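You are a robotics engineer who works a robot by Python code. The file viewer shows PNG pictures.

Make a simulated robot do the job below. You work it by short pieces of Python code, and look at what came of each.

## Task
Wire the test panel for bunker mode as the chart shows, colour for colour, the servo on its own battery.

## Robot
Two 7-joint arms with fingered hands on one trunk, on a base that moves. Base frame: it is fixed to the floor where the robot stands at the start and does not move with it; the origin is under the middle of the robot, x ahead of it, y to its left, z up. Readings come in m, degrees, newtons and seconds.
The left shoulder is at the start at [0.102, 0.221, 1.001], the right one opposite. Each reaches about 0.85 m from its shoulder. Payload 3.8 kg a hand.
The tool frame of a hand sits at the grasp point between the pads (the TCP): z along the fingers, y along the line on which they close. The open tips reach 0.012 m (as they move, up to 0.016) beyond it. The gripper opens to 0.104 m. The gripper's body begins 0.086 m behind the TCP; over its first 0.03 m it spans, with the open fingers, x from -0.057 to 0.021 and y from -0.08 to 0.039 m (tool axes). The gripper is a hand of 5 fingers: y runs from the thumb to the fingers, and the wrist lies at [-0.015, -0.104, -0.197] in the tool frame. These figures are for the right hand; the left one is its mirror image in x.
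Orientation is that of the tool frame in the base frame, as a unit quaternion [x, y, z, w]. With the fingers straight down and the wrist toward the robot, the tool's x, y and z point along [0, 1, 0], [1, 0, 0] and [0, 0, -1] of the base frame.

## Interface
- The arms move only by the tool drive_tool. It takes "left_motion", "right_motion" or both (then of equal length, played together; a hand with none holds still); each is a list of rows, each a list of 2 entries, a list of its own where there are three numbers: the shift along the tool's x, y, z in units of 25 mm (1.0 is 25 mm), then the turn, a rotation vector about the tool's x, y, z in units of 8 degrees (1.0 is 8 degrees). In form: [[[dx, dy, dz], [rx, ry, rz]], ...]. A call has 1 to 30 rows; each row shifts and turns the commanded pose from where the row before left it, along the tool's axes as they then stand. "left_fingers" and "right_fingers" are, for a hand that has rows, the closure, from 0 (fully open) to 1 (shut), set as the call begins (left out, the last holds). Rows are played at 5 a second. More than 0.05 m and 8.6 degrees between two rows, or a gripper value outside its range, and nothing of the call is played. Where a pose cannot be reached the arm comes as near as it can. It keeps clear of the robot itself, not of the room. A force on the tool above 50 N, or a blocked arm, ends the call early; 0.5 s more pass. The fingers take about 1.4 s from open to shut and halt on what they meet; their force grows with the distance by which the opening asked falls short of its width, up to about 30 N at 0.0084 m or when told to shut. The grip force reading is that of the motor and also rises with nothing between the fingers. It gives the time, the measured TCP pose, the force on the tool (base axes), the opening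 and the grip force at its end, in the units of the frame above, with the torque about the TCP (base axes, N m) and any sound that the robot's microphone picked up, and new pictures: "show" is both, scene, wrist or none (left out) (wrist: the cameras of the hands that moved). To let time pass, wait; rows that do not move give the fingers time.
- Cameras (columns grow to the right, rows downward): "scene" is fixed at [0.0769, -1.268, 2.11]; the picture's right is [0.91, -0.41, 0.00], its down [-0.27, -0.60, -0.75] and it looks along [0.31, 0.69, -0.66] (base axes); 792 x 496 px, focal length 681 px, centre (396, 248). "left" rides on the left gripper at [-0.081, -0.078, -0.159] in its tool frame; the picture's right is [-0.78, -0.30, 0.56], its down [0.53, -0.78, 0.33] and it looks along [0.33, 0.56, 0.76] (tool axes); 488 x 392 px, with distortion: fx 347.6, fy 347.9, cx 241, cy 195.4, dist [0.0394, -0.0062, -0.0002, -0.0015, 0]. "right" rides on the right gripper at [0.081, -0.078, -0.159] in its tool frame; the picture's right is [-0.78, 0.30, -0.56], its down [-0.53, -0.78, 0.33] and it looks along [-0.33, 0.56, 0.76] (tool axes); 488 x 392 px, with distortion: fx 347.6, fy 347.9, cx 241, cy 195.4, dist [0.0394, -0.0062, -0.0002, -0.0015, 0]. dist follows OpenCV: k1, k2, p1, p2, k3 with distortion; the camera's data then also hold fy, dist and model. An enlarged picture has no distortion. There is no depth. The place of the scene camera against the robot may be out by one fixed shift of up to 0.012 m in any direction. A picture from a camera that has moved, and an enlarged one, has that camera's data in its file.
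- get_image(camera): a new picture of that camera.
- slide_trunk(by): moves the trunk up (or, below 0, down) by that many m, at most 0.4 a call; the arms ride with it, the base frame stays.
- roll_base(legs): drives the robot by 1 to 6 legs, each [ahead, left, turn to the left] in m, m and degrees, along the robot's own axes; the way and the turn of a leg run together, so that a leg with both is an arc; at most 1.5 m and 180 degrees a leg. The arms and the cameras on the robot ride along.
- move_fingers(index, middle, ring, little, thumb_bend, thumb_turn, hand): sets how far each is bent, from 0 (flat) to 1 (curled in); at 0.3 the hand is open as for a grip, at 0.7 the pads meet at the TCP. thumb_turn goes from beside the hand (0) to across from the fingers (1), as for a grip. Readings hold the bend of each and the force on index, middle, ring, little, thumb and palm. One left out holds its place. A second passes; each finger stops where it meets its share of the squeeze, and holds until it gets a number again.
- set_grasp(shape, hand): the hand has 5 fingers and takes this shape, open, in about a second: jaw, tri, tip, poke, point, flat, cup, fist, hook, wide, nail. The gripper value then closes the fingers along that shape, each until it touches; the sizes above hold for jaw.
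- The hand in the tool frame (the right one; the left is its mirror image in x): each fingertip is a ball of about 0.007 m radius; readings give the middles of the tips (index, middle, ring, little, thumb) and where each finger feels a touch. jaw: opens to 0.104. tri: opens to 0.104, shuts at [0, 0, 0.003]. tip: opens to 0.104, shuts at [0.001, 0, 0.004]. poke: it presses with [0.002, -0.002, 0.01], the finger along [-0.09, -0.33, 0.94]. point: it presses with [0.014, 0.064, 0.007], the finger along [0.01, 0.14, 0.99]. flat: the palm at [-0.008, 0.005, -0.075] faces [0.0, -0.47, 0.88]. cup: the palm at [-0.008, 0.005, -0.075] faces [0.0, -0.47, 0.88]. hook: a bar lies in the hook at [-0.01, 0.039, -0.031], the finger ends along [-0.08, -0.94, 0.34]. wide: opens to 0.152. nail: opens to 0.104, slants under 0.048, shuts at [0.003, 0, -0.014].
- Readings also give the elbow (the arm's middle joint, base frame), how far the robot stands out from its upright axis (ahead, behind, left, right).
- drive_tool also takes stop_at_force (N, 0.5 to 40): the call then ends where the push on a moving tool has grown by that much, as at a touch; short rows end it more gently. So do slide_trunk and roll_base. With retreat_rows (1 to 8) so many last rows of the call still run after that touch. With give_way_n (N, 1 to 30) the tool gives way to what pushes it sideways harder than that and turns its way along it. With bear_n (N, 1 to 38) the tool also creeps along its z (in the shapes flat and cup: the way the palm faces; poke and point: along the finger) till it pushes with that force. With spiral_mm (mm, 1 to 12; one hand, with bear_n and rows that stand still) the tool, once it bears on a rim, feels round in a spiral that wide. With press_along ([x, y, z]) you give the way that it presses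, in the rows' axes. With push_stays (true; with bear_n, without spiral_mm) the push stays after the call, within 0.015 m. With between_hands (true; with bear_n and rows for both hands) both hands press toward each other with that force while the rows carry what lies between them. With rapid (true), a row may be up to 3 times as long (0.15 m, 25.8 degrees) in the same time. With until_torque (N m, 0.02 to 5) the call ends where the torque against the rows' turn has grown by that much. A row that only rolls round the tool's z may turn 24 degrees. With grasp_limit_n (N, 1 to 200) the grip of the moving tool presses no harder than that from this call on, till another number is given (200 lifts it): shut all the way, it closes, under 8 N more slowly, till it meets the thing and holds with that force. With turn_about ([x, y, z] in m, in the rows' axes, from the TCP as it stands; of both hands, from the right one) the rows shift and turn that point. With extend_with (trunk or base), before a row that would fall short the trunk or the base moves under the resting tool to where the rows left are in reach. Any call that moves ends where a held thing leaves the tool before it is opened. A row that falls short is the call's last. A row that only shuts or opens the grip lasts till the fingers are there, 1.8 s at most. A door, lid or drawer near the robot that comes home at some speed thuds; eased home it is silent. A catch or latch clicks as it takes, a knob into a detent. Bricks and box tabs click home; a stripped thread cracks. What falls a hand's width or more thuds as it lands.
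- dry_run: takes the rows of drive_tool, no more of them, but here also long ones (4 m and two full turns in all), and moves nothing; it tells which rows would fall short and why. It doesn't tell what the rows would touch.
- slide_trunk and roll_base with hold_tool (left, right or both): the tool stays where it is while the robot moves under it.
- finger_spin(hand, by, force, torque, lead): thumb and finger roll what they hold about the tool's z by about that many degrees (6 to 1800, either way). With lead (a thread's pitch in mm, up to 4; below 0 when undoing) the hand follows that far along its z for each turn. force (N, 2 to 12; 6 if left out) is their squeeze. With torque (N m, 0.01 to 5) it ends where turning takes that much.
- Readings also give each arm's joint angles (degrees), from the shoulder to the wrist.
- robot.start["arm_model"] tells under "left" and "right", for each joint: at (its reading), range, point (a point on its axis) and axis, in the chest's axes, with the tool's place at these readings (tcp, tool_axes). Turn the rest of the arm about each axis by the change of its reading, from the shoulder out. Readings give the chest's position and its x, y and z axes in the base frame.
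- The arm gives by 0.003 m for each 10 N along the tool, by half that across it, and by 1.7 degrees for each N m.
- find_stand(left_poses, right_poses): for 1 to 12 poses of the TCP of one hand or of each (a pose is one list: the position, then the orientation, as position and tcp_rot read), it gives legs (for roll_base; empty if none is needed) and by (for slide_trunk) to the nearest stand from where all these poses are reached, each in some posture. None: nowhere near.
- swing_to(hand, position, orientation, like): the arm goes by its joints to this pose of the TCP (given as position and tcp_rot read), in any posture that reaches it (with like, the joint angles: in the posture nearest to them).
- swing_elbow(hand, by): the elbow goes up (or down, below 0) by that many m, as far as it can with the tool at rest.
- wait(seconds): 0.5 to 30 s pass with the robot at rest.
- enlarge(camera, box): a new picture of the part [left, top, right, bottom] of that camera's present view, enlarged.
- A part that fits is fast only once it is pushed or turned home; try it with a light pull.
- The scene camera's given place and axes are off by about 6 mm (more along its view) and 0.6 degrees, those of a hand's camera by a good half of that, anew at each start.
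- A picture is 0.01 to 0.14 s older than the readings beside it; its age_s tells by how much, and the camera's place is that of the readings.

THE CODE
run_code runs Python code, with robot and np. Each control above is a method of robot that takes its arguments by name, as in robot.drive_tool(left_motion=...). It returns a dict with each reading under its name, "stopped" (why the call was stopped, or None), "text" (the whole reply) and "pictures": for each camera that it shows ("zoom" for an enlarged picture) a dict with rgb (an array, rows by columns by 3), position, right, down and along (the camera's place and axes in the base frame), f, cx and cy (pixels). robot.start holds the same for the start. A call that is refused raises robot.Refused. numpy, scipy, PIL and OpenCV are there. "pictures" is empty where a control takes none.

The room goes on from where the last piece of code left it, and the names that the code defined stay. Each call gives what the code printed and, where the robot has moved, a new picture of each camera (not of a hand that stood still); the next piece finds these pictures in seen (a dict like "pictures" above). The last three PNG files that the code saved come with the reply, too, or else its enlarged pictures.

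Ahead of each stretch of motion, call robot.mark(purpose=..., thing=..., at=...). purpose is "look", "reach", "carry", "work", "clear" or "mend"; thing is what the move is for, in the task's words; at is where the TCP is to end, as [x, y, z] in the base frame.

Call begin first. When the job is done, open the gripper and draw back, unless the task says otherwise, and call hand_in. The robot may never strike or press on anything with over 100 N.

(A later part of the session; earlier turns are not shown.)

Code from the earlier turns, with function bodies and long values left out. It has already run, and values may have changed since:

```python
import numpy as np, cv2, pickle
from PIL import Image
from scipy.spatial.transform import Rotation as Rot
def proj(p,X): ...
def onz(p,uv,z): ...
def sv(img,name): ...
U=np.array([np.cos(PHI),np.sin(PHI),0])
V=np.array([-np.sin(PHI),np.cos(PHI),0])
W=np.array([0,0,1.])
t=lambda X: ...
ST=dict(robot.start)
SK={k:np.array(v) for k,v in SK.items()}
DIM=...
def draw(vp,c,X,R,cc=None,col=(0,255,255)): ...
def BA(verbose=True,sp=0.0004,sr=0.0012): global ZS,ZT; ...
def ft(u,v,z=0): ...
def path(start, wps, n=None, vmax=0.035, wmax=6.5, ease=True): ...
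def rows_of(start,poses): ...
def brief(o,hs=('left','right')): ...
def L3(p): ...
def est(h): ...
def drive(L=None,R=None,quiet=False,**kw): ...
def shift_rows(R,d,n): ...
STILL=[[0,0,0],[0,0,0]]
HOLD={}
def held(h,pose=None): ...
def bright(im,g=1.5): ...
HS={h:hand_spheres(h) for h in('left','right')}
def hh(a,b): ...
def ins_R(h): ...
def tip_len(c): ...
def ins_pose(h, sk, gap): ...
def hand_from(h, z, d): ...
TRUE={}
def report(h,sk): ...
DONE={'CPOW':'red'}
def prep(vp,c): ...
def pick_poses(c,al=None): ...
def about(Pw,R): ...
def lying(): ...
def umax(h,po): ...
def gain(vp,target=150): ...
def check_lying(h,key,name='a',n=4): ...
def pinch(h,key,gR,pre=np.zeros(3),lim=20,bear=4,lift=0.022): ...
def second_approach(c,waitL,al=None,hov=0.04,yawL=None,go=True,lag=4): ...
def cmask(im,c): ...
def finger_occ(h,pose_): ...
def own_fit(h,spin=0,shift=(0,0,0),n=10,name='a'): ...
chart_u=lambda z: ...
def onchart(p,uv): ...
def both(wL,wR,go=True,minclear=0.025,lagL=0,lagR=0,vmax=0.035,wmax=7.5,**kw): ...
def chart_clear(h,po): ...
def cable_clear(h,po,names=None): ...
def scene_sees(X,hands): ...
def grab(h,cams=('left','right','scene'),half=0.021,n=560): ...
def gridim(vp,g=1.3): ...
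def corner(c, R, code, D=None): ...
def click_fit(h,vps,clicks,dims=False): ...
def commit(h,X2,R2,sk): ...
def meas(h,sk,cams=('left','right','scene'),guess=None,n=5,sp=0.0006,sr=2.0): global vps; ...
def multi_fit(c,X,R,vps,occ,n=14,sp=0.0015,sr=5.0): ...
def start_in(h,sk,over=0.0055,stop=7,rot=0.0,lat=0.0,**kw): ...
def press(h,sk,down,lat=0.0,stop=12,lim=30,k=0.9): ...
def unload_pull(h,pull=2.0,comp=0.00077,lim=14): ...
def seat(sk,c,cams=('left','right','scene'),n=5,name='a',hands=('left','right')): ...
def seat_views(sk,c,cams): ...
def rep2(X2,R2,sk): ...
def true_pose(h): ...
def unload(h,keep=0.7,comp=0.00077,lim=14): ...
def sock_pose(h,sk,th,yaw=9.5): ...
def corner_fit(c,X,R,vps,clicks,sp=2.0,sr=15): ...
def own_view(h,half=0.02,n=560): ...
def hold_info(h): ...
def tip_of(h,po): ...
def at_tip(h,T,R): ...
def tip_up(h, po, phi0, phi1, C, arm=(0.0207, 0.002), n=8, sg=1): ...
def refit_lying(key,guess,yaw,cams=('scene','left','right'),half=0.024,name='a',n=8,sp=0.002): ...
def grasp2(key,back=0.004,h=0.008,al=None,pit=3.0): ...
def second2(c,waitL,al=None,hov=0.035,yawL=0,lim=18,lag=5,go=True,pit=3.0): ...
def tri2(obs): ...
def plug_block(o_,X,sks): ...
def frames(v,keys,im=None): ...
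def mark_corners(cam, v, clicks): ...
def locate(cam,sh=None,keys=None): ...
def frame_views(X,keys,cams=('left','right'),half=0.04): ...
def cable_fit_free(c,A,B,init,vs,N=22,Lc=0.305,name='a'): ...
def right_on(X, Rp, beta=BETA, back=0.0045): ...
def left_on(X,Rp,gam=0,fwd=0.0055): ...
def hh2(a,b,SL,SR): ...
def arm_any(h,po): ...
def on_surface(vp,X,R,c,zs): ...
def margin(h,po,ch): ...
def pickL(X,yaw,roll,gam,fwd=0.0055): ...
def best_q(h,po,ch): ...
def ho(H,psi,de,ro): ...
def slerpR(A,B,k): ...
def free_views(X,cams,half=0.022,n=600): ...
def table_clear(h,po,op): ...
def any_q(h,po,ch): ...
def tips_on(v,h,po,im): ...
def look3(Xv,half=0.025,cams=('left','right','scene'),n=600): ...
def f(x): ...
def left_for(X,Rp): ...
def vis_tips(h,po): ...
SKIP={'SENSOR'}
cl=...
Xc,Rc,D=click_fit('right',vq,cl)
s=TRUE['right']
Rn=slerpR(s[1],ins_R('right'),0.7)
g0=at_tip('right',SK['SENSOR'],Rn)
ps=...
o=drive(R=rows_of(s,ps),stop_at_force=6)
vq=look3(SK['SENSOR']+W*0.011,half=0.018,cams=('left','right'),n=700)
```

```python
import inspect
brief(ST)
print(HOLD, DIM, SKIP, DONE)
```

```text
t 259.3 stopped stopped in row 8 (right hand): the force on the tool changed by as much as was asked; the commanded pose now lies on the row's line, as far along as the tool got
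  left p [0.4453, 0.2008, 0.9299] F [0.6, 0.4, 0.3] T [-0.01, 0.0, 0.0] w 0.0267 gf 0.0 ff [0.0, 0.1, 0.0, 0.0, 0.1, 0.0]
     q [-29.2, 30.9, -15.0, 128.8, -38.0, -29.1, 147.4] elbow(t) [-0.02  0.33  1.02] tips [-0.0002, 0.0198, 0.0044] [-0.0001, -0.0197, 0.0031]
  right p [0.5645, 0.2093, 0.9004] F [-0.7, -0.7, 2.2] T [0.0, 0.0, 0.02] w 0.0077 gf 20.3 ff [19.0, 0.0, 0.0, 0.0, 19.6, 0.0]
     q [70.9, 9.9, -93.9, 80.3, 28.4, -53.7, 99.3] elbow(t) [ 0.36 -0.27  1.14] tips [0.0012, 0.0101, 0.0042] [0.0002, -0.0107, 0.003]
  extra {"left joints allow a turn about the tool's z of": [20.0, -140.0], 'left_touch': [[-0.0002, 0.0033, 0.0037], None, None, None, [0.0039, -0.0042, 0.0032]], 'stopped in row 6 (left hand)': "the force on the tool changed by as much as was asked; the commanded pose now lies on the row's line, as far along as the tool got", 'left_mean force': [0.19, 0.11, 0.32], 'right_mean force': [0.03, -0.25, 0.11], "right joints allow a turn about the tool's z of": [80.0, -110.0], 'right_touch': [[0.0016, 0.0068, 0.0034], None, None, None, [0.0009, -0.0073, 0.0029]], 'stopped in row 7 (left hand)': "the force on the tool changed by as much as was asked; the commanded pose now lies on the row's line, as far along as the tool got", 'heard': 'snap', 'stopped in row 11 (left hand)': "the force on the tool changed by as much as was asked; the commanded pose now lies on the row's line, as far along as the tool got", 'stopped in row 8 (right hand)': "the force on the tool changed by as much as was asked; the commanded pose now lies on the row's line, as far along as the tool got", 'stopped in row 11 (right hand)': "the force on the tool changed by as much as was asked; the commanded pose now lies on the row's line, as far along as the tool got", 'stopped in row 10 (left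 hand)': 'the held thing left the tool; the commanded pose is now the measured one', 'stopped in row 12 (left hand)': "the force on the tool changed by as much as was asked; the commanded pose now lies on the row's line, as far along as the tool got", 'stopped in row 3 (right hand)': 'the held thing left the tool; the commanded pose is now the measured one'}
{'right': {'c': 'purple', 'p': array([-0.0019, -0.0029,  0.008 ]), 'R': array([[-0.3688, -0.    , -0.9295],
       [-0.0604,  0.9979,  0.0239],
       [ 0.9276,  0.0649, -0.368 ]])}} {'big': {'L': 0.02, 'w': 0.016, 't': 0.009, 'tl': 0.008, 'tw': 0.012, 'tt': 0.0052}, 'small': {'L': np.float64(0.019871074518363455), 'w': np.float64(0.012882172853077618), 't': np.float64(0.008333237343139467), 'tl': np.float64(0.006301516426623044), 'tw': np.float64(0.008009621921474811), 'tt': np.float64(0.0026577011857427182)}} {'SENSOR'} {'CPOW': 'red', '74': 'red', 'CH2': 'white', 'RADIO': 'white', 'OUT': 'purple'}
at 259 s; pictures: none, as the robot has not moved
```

```python
robot.mark(purpose='mend',thing='purple lead, plug into SENSOR',at=L3(TRUE['right'][0]+W*0.0035))
o=drive(R=shift_rows(TRUE['right'][1],W*0.0035,2)+[STILL],quiet=True)
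print(o['right_ft_force'],o['right_gripper_width'],o['right_position'])
true_pose('right')
vq=look3(SK['SENSOR']+W*0.011,0.018,n=700)
sv(np.hstack([gridim(v) for v in vq]),'a')
report('right','SENSOR')
```

```text
[0.6, 0.3, -0.8] 0.0076 [0.5635, 0.208, 0.9021]
right located on ['CH1'] shift [ 0.9 -0.2  0.7] turn [-0.04 -0.02 -0.03] res [0.1]
left located on ['SPOW', 'SERVO', 'CH1', 'CH3', 'SPARE', '5V'] shift [-0.8  1.7 -1.1] turn [-0.07  0.01 -0.09] res [0.3 0.6 0.8 0.9 0.4 0.6]
right located on ['CH1'] shift [ 0.9 -0.2  0.7] turn [-0.04 -0.02 -0.03] res [0.1]
tip-socket (u,v,z) mm [0.01 0.94 1.19] axis lean (u,v) deg [-0.6  1. ] yaw 0.1 hand vs reading [0.7 0.1 0.7]
at 260 s; pictures: scene
```

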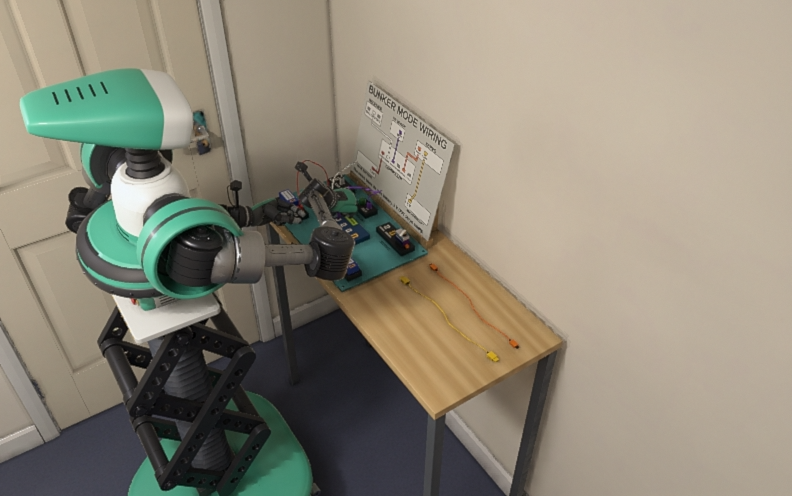

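```python
import os; print(os.getcwd(), os.listdir('.')[:30])
im=np.hstack([gridim(v) for v in vq]); print(im.shape,[v['cam'] for v in vq])
sv(im,'b')
```

```text
/workdir/runs/start0 ['b_l.png', 'k1.png', 'l1.png', 'now.json', '.link', 'r1.png', 'w2.png', 'l_sock.png', 'hL.png', 'l2.png', '.new', 'cab.png', 'a.png', 'tl.png', 'fits.png', '.mark', 'leads.png', 'c2.png', 'c.png', 's.png', 'l_or.png', 'l_yel.png', '.shown', 'l.png', 'l_wh.png', 'tr2.png', 'o_s.png', 'chart.png', 'printed.txt', 'panel.png']
(700, 2100, 3) ['left', 'right', 'scene']
at 260 s; pictures: none, as the robot has not moved
```

View /workdir/runs/start0/b.png

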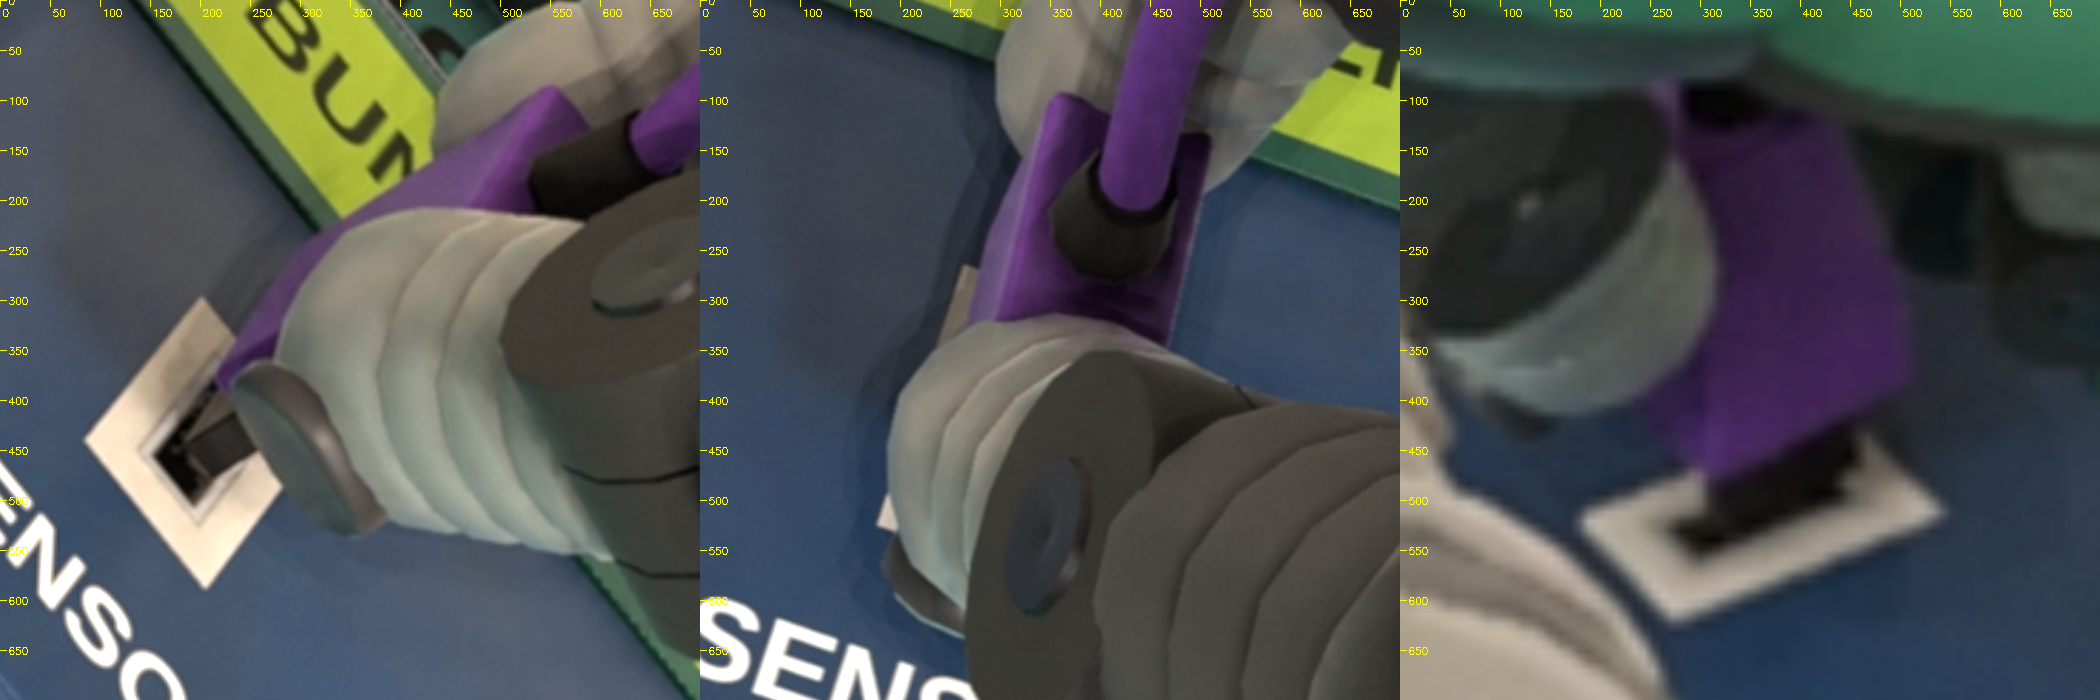

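```python
vz=look3(SK['SENSOR']+W*0.002,0.008,cams=('left','scene'),n=700)
def slot_draw(v,im,sk,w=0.0083,tt=0.0034,col=(0,255,0)):
    P_=np.array([SK[sk]+U*a*w/2+V*b*tt/2 for a,b in [(-1,-1),(-1,1),(1,1),(1,-1)]]); uv=proj(v,P_)-0.5
    for i in range(4): cv2.line(im,tuple((uv[i]*16).astype(int)),tuple((uv[(i+1)%4]*16).astype(int)),col,1,cv2.LINE_AA,4)
    return im
c,X,R=held('right',TRUE['right'])
row1=np.hstack([gridim(v,1.6) for v in vz]); row2=np.hstack([slot_draw(v,bright(draw(v,c,X,R),1.5),'SENSOR') for v in vz])
sv(np.vstack([row1,row2]),'a')
```

```text
left located on ['SPOW', 'SERVO', 'CH1', 'CH3', 'SPARE', '5V'] shift [-0.8  1.7 -1.1] turn [-0.07  0.01 -0.09] res [0.3 0.6 0.8 0.9 0.5 0.6]
at 260 s; pictures: a.png
```

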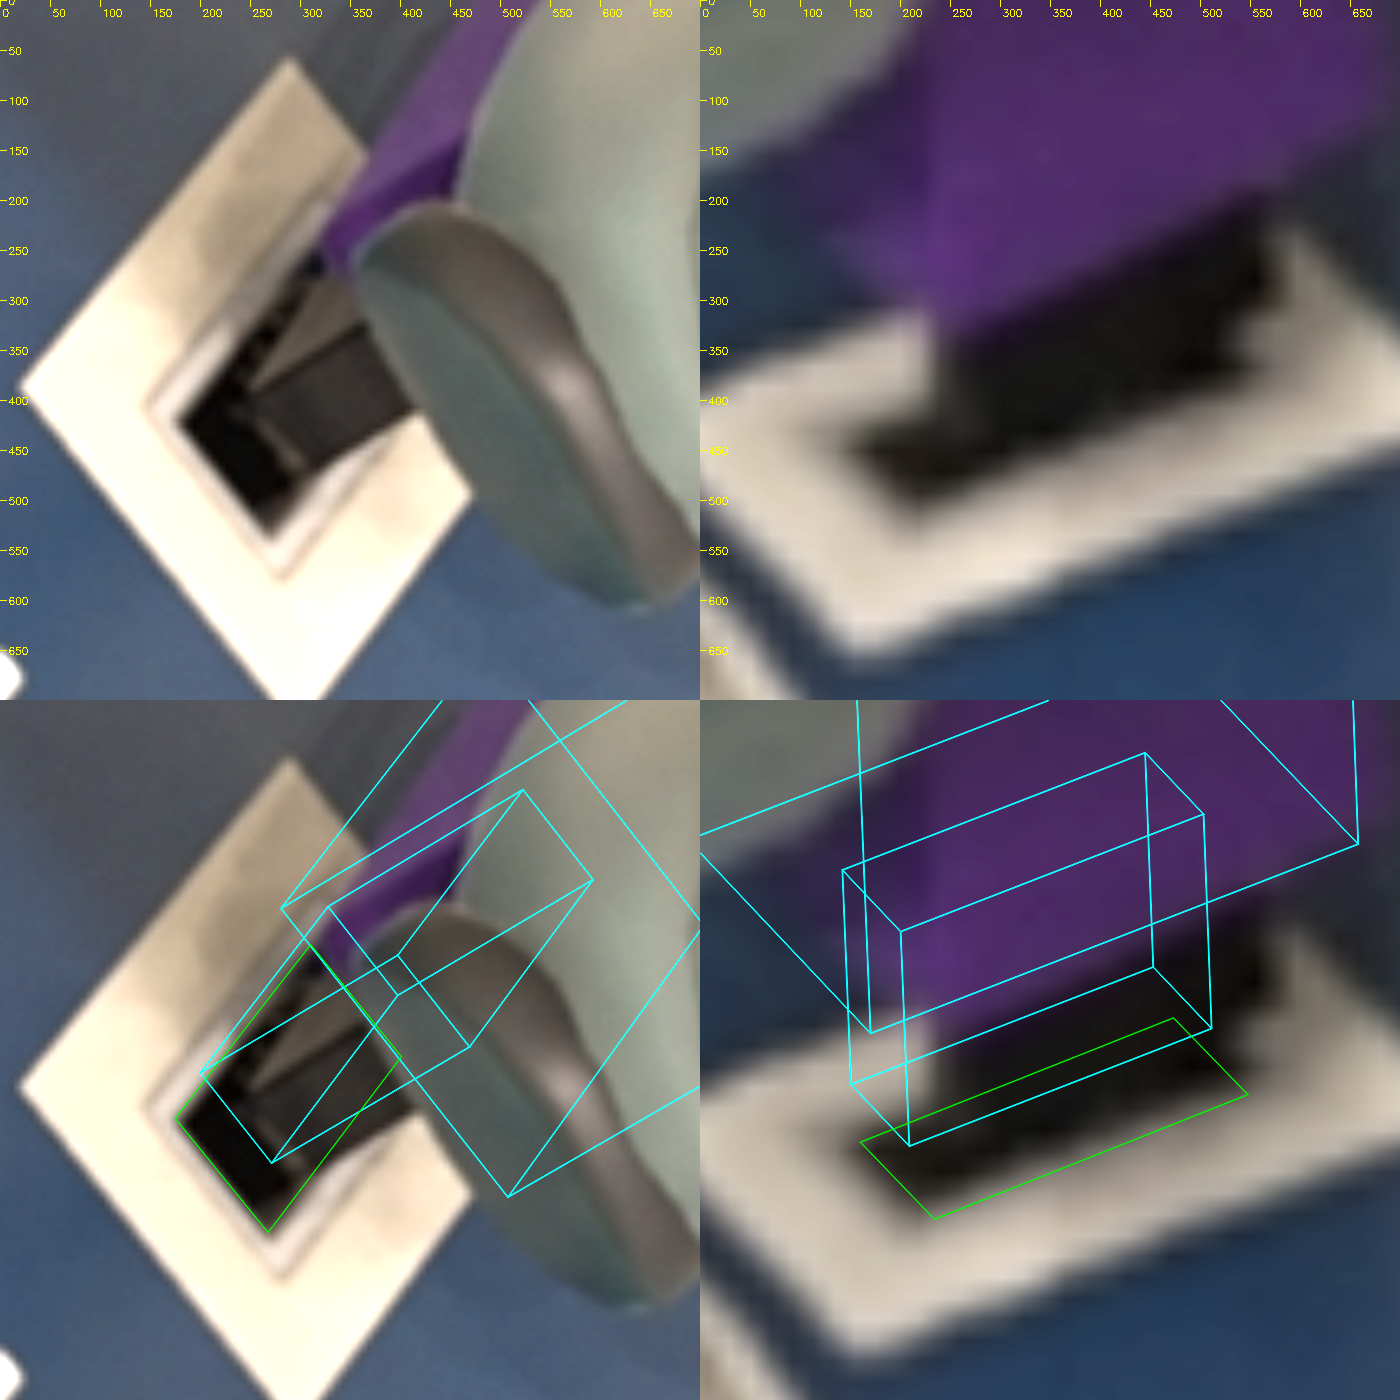

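```python
sh=np.array([22,-2])
cl=[{'T++':(548,85)},{'T++':(357,91),'T+-':(512,134)},{'B--':np.array((310,483))+sh*0.444,'B+-':np.array((514,380))+sh*0.444,'T+-':np.array((435,108))+sh*0.444},
    {'N-+':(246,392),'N--':(305,478)},{'N-+':np.array((232,408))+sh,'N+-':np.array((592,303))+sh}]
cl=[{k:np.array(v,float) for k,v in d.items()} for d in cl]
VV=vq+vz
X2,R2,D=click_fit('right',VV,cl)
tip=X2+R2[:,0]*tip_len('purple'); print((t(tip-SK['SENSOR'])*1e3).round(2),np.degrees(t(R2[:,0])[:2]).round(1),np.degrees(R2[:,1]@V))
for uv in [(246,392),(305,478)]:
    print([ (t(onz(vz[0],np.array(uv,float),ZS+dz)-SK['SENSOR'])*1e3).round(2) for dz in (0,0.001,0.002)])
row1=np.hstack([bright(draw(v,'purple',X2,R2),1.4) for v in vq]); row2=np.hstack([slot_draw(v,bright(draw(v,'purple',X2,R2),1.5),'SENSOR') for v in vz]+[np.zeros((700,700,3),np.uint8)])
sv(np.vstack([row1,row2]),'a')
```

```text
click rms mm 0.37 
[ 2.16 -0.07  0.77] [ 5.6 -1.7] 2.871309296498868
[array([-1.42,  0.76,  0.  ]), array([-2.77,  1.05,  1.  ]), array([-4.12,  1.35,  2.  ])]
[array([-1.75, -1.61,  0.  ]), array([-3.09, -1.3 ,  1.  ]), array([-4.44, -0.99,  2.  ])]
at 260 s; pictures: none, as the robot has not moved
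```

```python
def sv(img,name):
    m=max(img.shape[:2])
    if m>1900: img=cv2.resize(img,(int(img.shape[1]*1900/m),int(img.shape[0]*1900/m)),interpolation=cv2.INTER_AREA)
    Image.fromarray(img).save(name+'.png')
sv(np.vstack([row1,row2]),'a')
```

```text
at 260 s; pictures: a.png
```

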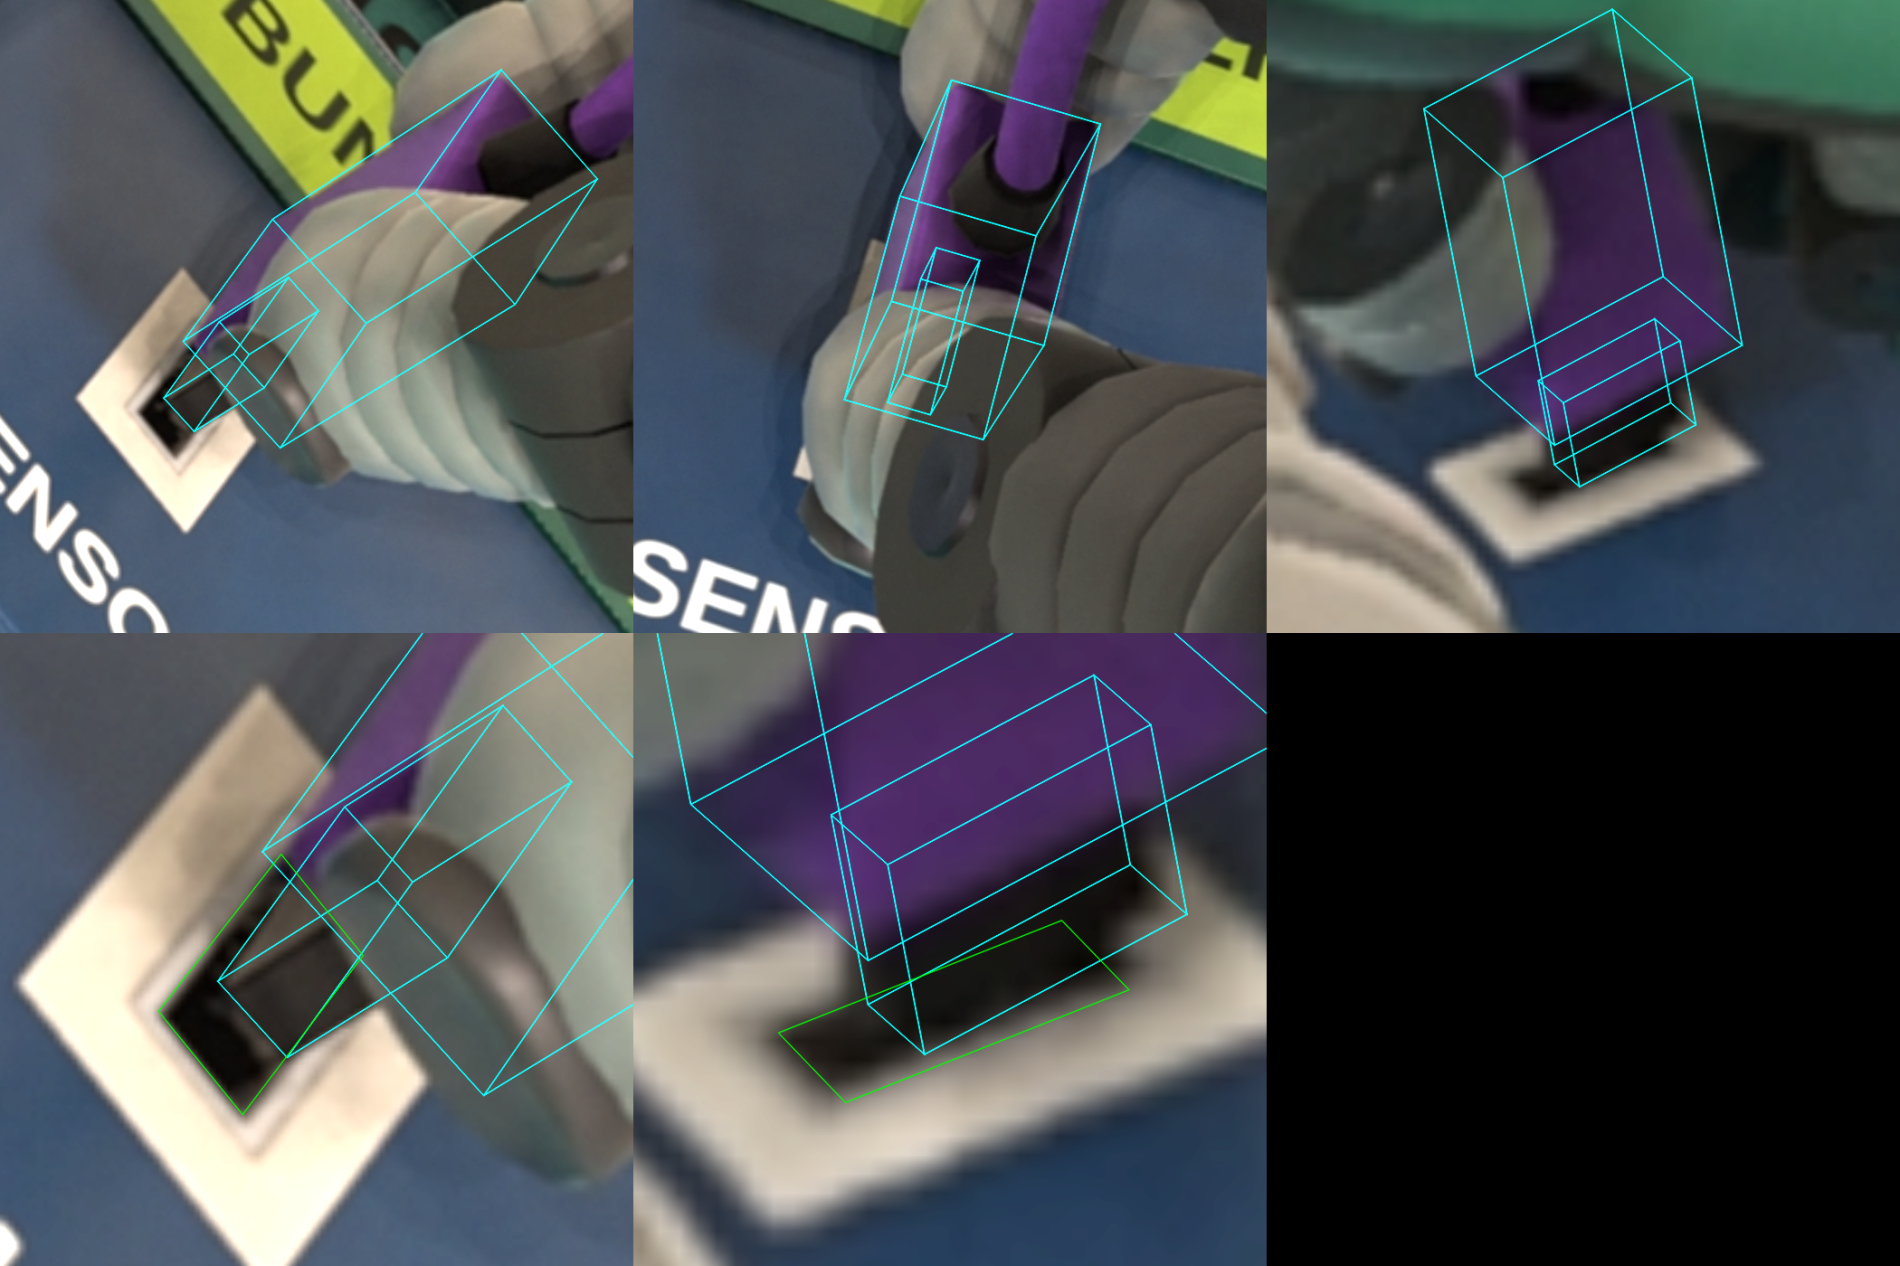

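```python
commit('right',X2,R2,'SENSOR'); hold_info('right')
g=ins_pose('right','SENSOR',0.0016)
print('tool move mm',(t(g[0]-TRUE['right'][0])*1e3).round(1),'turn',np.degrees(t(Rot.from_matrix(g[1]@TRUE['right'][1].T).as_rotvec())).round(1))
print('hands',hh(est('left'),g),'cables',cable_clear('right',g,['red','white']))
C=g[0]+HS['right'][0]@g[1].T; print('lowest',np.sort(C[:,2]-HS['right'][1])[:5].round(4))
robot.mark(purpose='carry',thing='purple lead, plug into SENSOR',at=L3(g[0]))
ps=path(TRUE['right'],[(TRUE['right'][0]+W*0.0008,TRUE['right'][1]),g],vmax=0.003,wmax=2.5)
o=drive(R=rows_of(TRUE['right'],ps)+[STILL],quiet=True,stop_at_force=4)
print(o['stopped'],o['right_ft_force'],o['right_gripper_width'])
true_pose('right'); report('right','SENSOR')
vq=look3(SK['SENSOR']+W*0.011,0.018,n=600); vz=look3(SK['SENSOR']+W*0.002,0.008,cams=('left','scene'),n=600)
c,X,R=held('right',TRUE['right'])
sv(np.vstack([np.hstack([gridim(v) for v in vq]),np.hstack([gridim(v,1.6) for v in vz]+[slot_draw(vz[0],bright(draw(vz[0],c,X,R),1.5),'SENSOR')])]),'a')
```

```text
tip-socket (u,v,z) mm [ 2.16 -0.07  0.77] axis lean (u,v) deg [ 5.6 -1.7] yaw 2.9 hand vs reading [0.7 0.1 0.7]
right axis from tool z -24.2 deg, toward y 2.8; width skew x 4.9 z -0.8; pinch in plug (mm) [-5.2  1.8 -0.1]
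tool move mm [ 0.2 -0.8  0.6] turn [ 1.8  5.6 -2.8]
hands 0.06839211151147588 cables 0.022152609493659887
lowest [0.891  0.8922 0.9007 0.9079 0.9092]
None [-0.1, 0.7, -0.6] 0.0077
right located on ['CH3'] shift [-0.1  0.7  0.2] turn [-0.01  0.03  0.  ] res [0.1]
tip-socket (u,v,z) mm [ 0.04 -0.06  1.89] axis lean (u,v) deg [0.1 0.1] yaw 0.2 hand vs reading [-0.2  0.2  0.1]
left located on ['SPOW', 'SERVO', 'CH1', 'CH3', 'SPARE', '5V'] shift [-0.9  1.6 -0.9] turn [-0.07  0.01 -0.1 ] res [0.3 0.5 0.8 0.9 0.6 0.8]
right located on ['CH3'] shift [-0.1  0.6  0.2] turn [-0.01  0.03  0.  ] res [0.1]
left located on ['SPOW', 'SERVO', 'CH1', 'CH3', 'SPARE', '5V'] shift [-0.9  1.6 -0.9] turn [-0.07  0.01 -0.1 ] res [0.3 0.6 0.8 0.9 0.6 0.8]
at 262 s; pictures: scene, right, a.png
```

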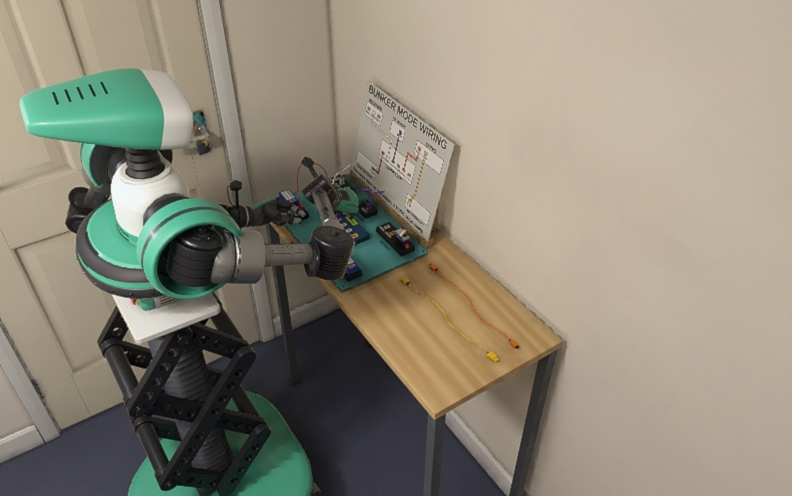

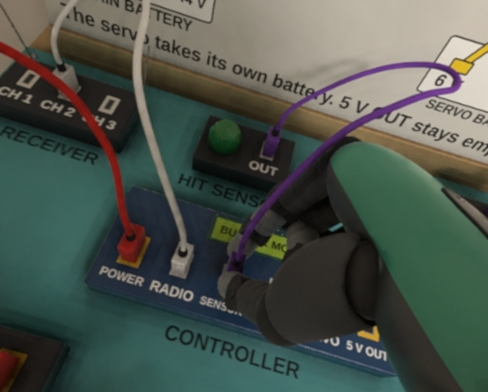

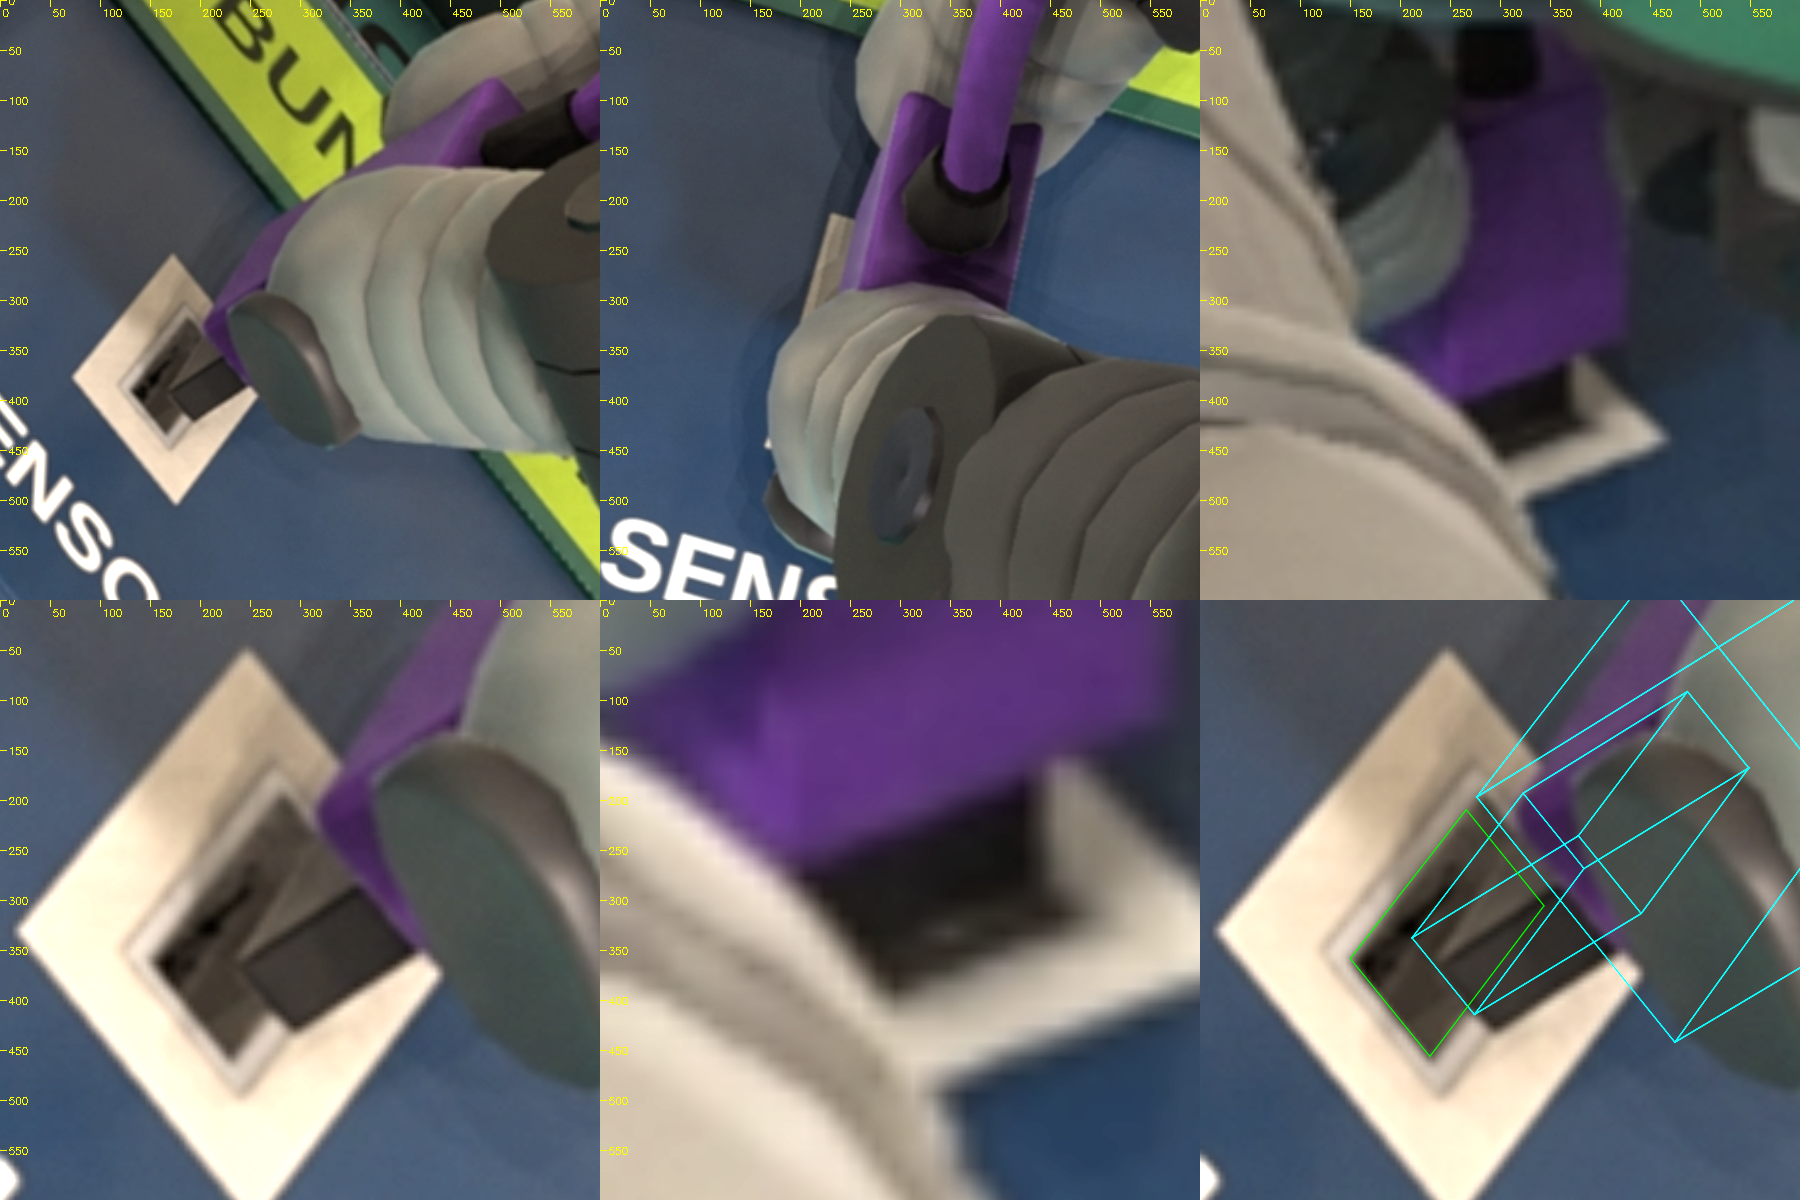

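```python
sh=np.array([19,-2])
cl=[{'T++':(494,77)},{'T++':(307,90),'T+-':(443,124)},{'B--':np.array((255,398))+sh*0.444,'B+-':np.array((428,332))+sh*0.444},
    {'N-+':(239,362),'N--':(295,433),'B-+':(315,210)},{'N+-':np.array((438,292))+sh}]
cl=[{k:np.array(v,float) for k,v in d.items()} for d in cl]
X2,R2,D=click_fit('right',vq+vz,cl)
tip=X2+R2[:,0]*tip_len('purple'); print((t(tip-SK['SENSOR'])*1e3).round(2),np.degrees(t(R2[:,0])[:2]).round(1),np.degrees(R2[:,1]@V))
for uv in [(239,362),(295,433)]:
    print([ (t(onz(vz[0],np.array(uv,float),ZS+dz)-SK['SENSOR'])*1e3).round(2) for dz in (0.0015,0.002,0.0025,0.003)])
for uv in [(148,360),(232,463),(281,188)]: print('slot',(t(onz(vz[0],np.array(uv,float),ZS)-SK['SENSOR'])*1e3).round(2))
for uv in [(122,350),(240,497),(275,165)]: print('chamfer',(t(onz(vz[0],np.array(uv,float),ZS)-SK['SENSOR'])*1e3).round(2))
row1=np.hstack([bright(draw(v,'purple',X2,R2),1.4) for v in vq]); row2=np.hstack([slot_draw(v,bright(draw(v,'purple',X2,R2),1.5),'SENSOR') for v in vz]+[np.zeros((600,600,3),np.uint8)])
sv(np.vstack([row1,row2]),'a')
```

```text
click rms mm 0.24 
[ 0.12 -0.66  1.96] [-0.5 -0.5] 3.355605623777421
[array([-3.2 ,  0.15,  1.5 ]), array([-3.88,  0.3 ,  2.  ]), array([-4.55,  0.45,  2.5 ]), array([-5.23,  0.6 ,  3.  ])]
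[array([-3.26, -2.28,  1.5 ]), array([-3.93, -2.13,  2.  ]), array([-4.61, -1.97,  2.5 ]), array([-5.28, -1.81,  3.  ])]
slot [-4.27  1.73  0.  ]
slot [-4.26 -1.86  0.  ]
slot [5.31 1.75 0.  ]
chamfer [-4.88  2.46  0.  ]
chamfer [-4.93 -2.6   0.  ]
chamfer [5.76 2.28 0.  ]
at 262 s; pictures: a.png
```

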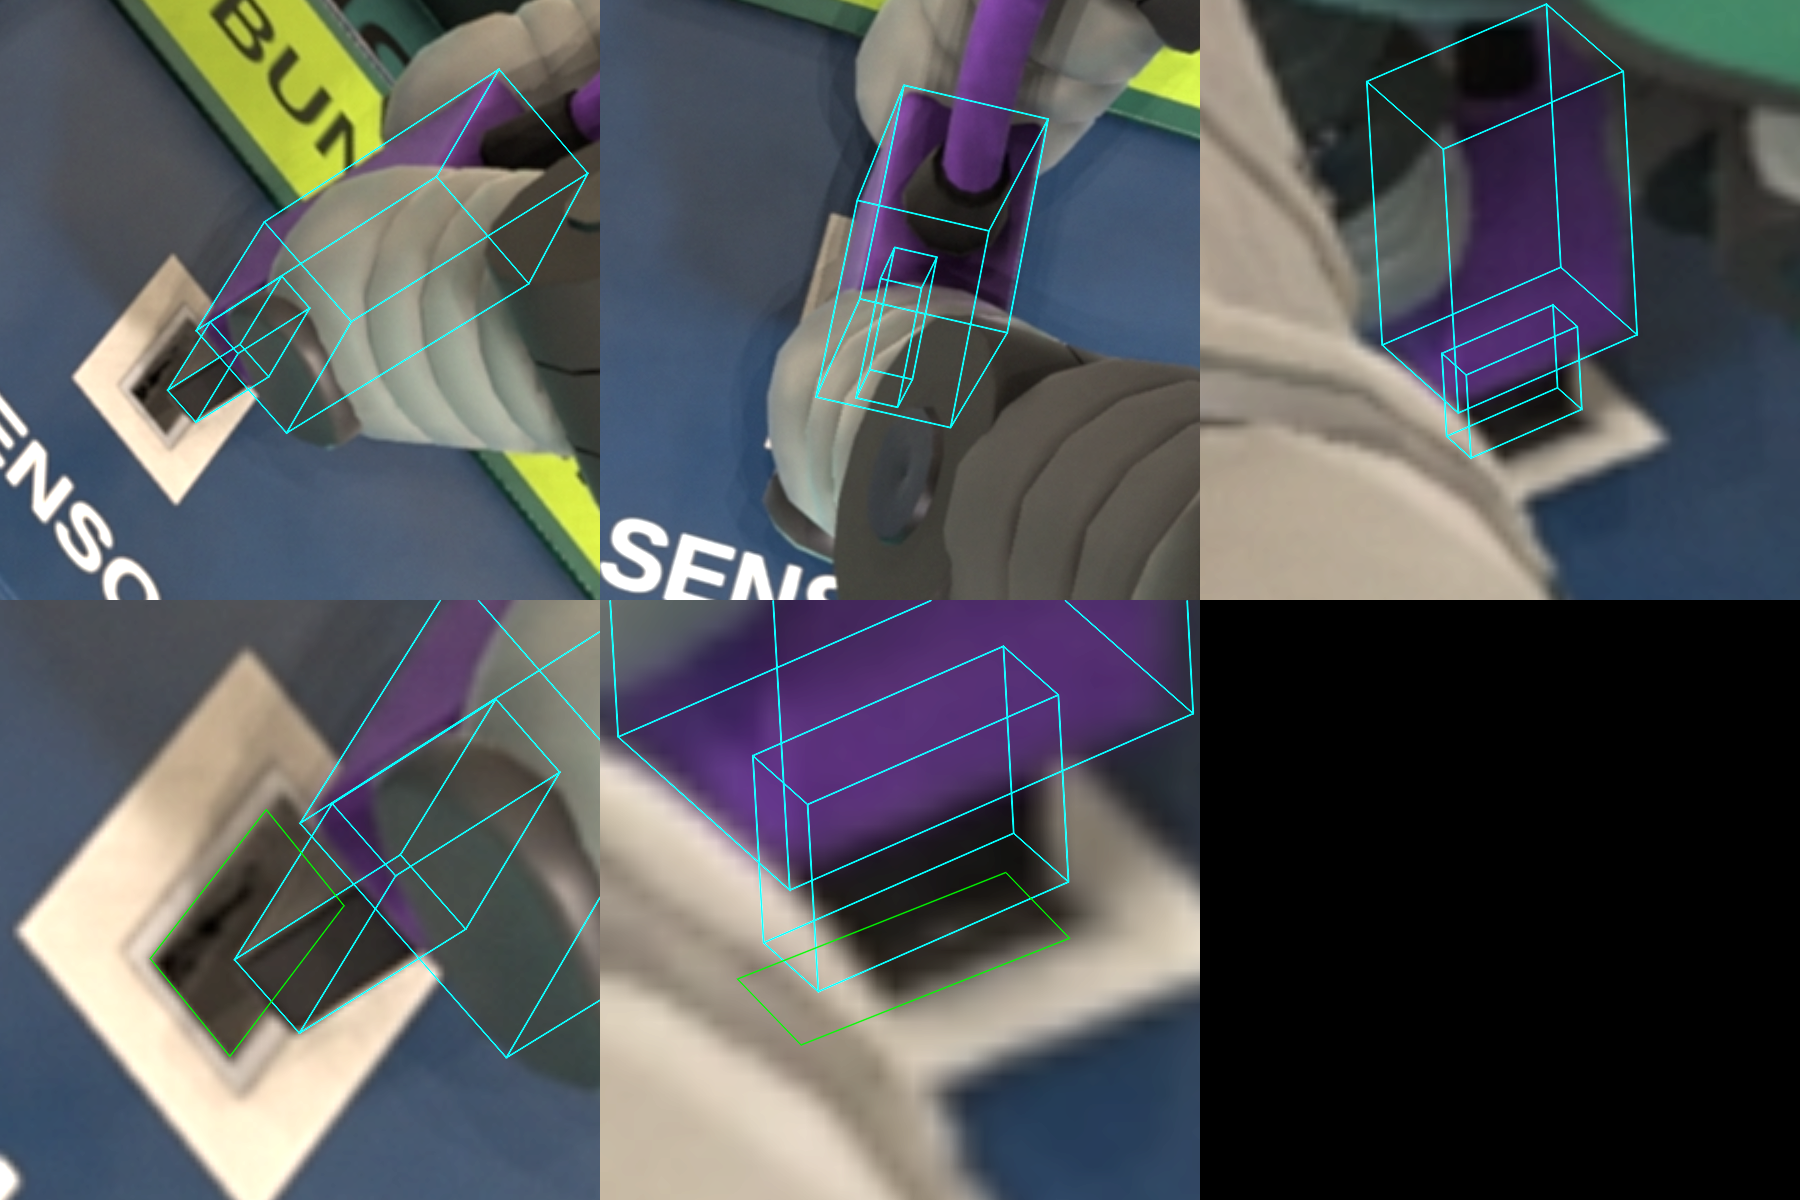

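```python
X2b=X2+ft(-0.0003,-0.00015,0.0002)
commit('right',X2b,R2,'SENSOR')
robot.mark(purpose='work',thing='purple lead, plug into SENSOR',at=L3(TRUE['right'][0]-W*0.008))
o=start_in('right','SENSOR',over=0.0055,stop=7,lat=0.0,quiet=True)
print(o['stopped'],o['right_ft_force'],o['right_gripper_width'],o.get('heard'))
true_pose('right'); report('right','SENSOR')
def lookin(h,sk,cams=('left','right','scene'),zc=('left','scene')):
    global vq,vz
    vq=look3(SK[sk]+W*0.011,0.018,cams=cams,n=600); vz=look3(SK[sk]+W*0.002,0.008,cams=zc,n=600)
    c,X,R=held(h,TRUE[h]); r1=[gridim(v) for v in vq]; r2=[gridim(v,1.6) for v in vz]+[slot_draw(vz[0],bright(draw(vz[0],c,X,R),1.5),sk)]
    while len(r1)<len(r2): r1.append(np.zeros_like(r1[0]))
    while len(r2)<len(r1): r2.append(np.zeros_like(r1[0]))
    sv(np.vstack([np.hstack(r1),np.hstack(r2)]),'a')
lookin('right','SENSOR')
```

```text
tip-socket (u,v,z) mm [-0.18 -0.81  2.16] axis lean (u,v) deg [-0.5 -0.5] yaw 3.4 hand vs reading [-0.2  0.2  0.1]
None [0.0, 0.2, 7.0] 0.0079 None
right located on ['CH1', 'CH3'] shift [-0.1  1.4 -0.2] turn [-0.    0.03 -0.01] res [0.3 0.4]
tip-socket (u,v,z) mm [ 0.75  0.46 -1.97] axis lean (u,v) deg [-0.2 -0.4] yaw 3.3 hand vs reading [-0.2  1.  -0.2]
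left located on ['SPOW', 'SERVO', 'CH1', 'CH3', 'SPARE', '5V'] shift [-1.   1.9 -1.4] turn [-0.02 -0.01  0.04] res [0.5 0.5 0.7 0.9 0.6 0.9]
right located on ['CH1', 'CH3'] shift [-0.1  1.4 -0.2] turn [-0.    0.03 -0.01] res [0.3 0.4]
left located on ['SPOW', 'SERVO', 'CH1', 'CH3', 'SPARE', '5V'] shift [-1.   1.9 -1.4] turn [-0.02 -0.01  0.04] res [0.5 0.5 0.7 0.9 0.6 0.8]
at 263 s; pictures: scene, right, a.png
```

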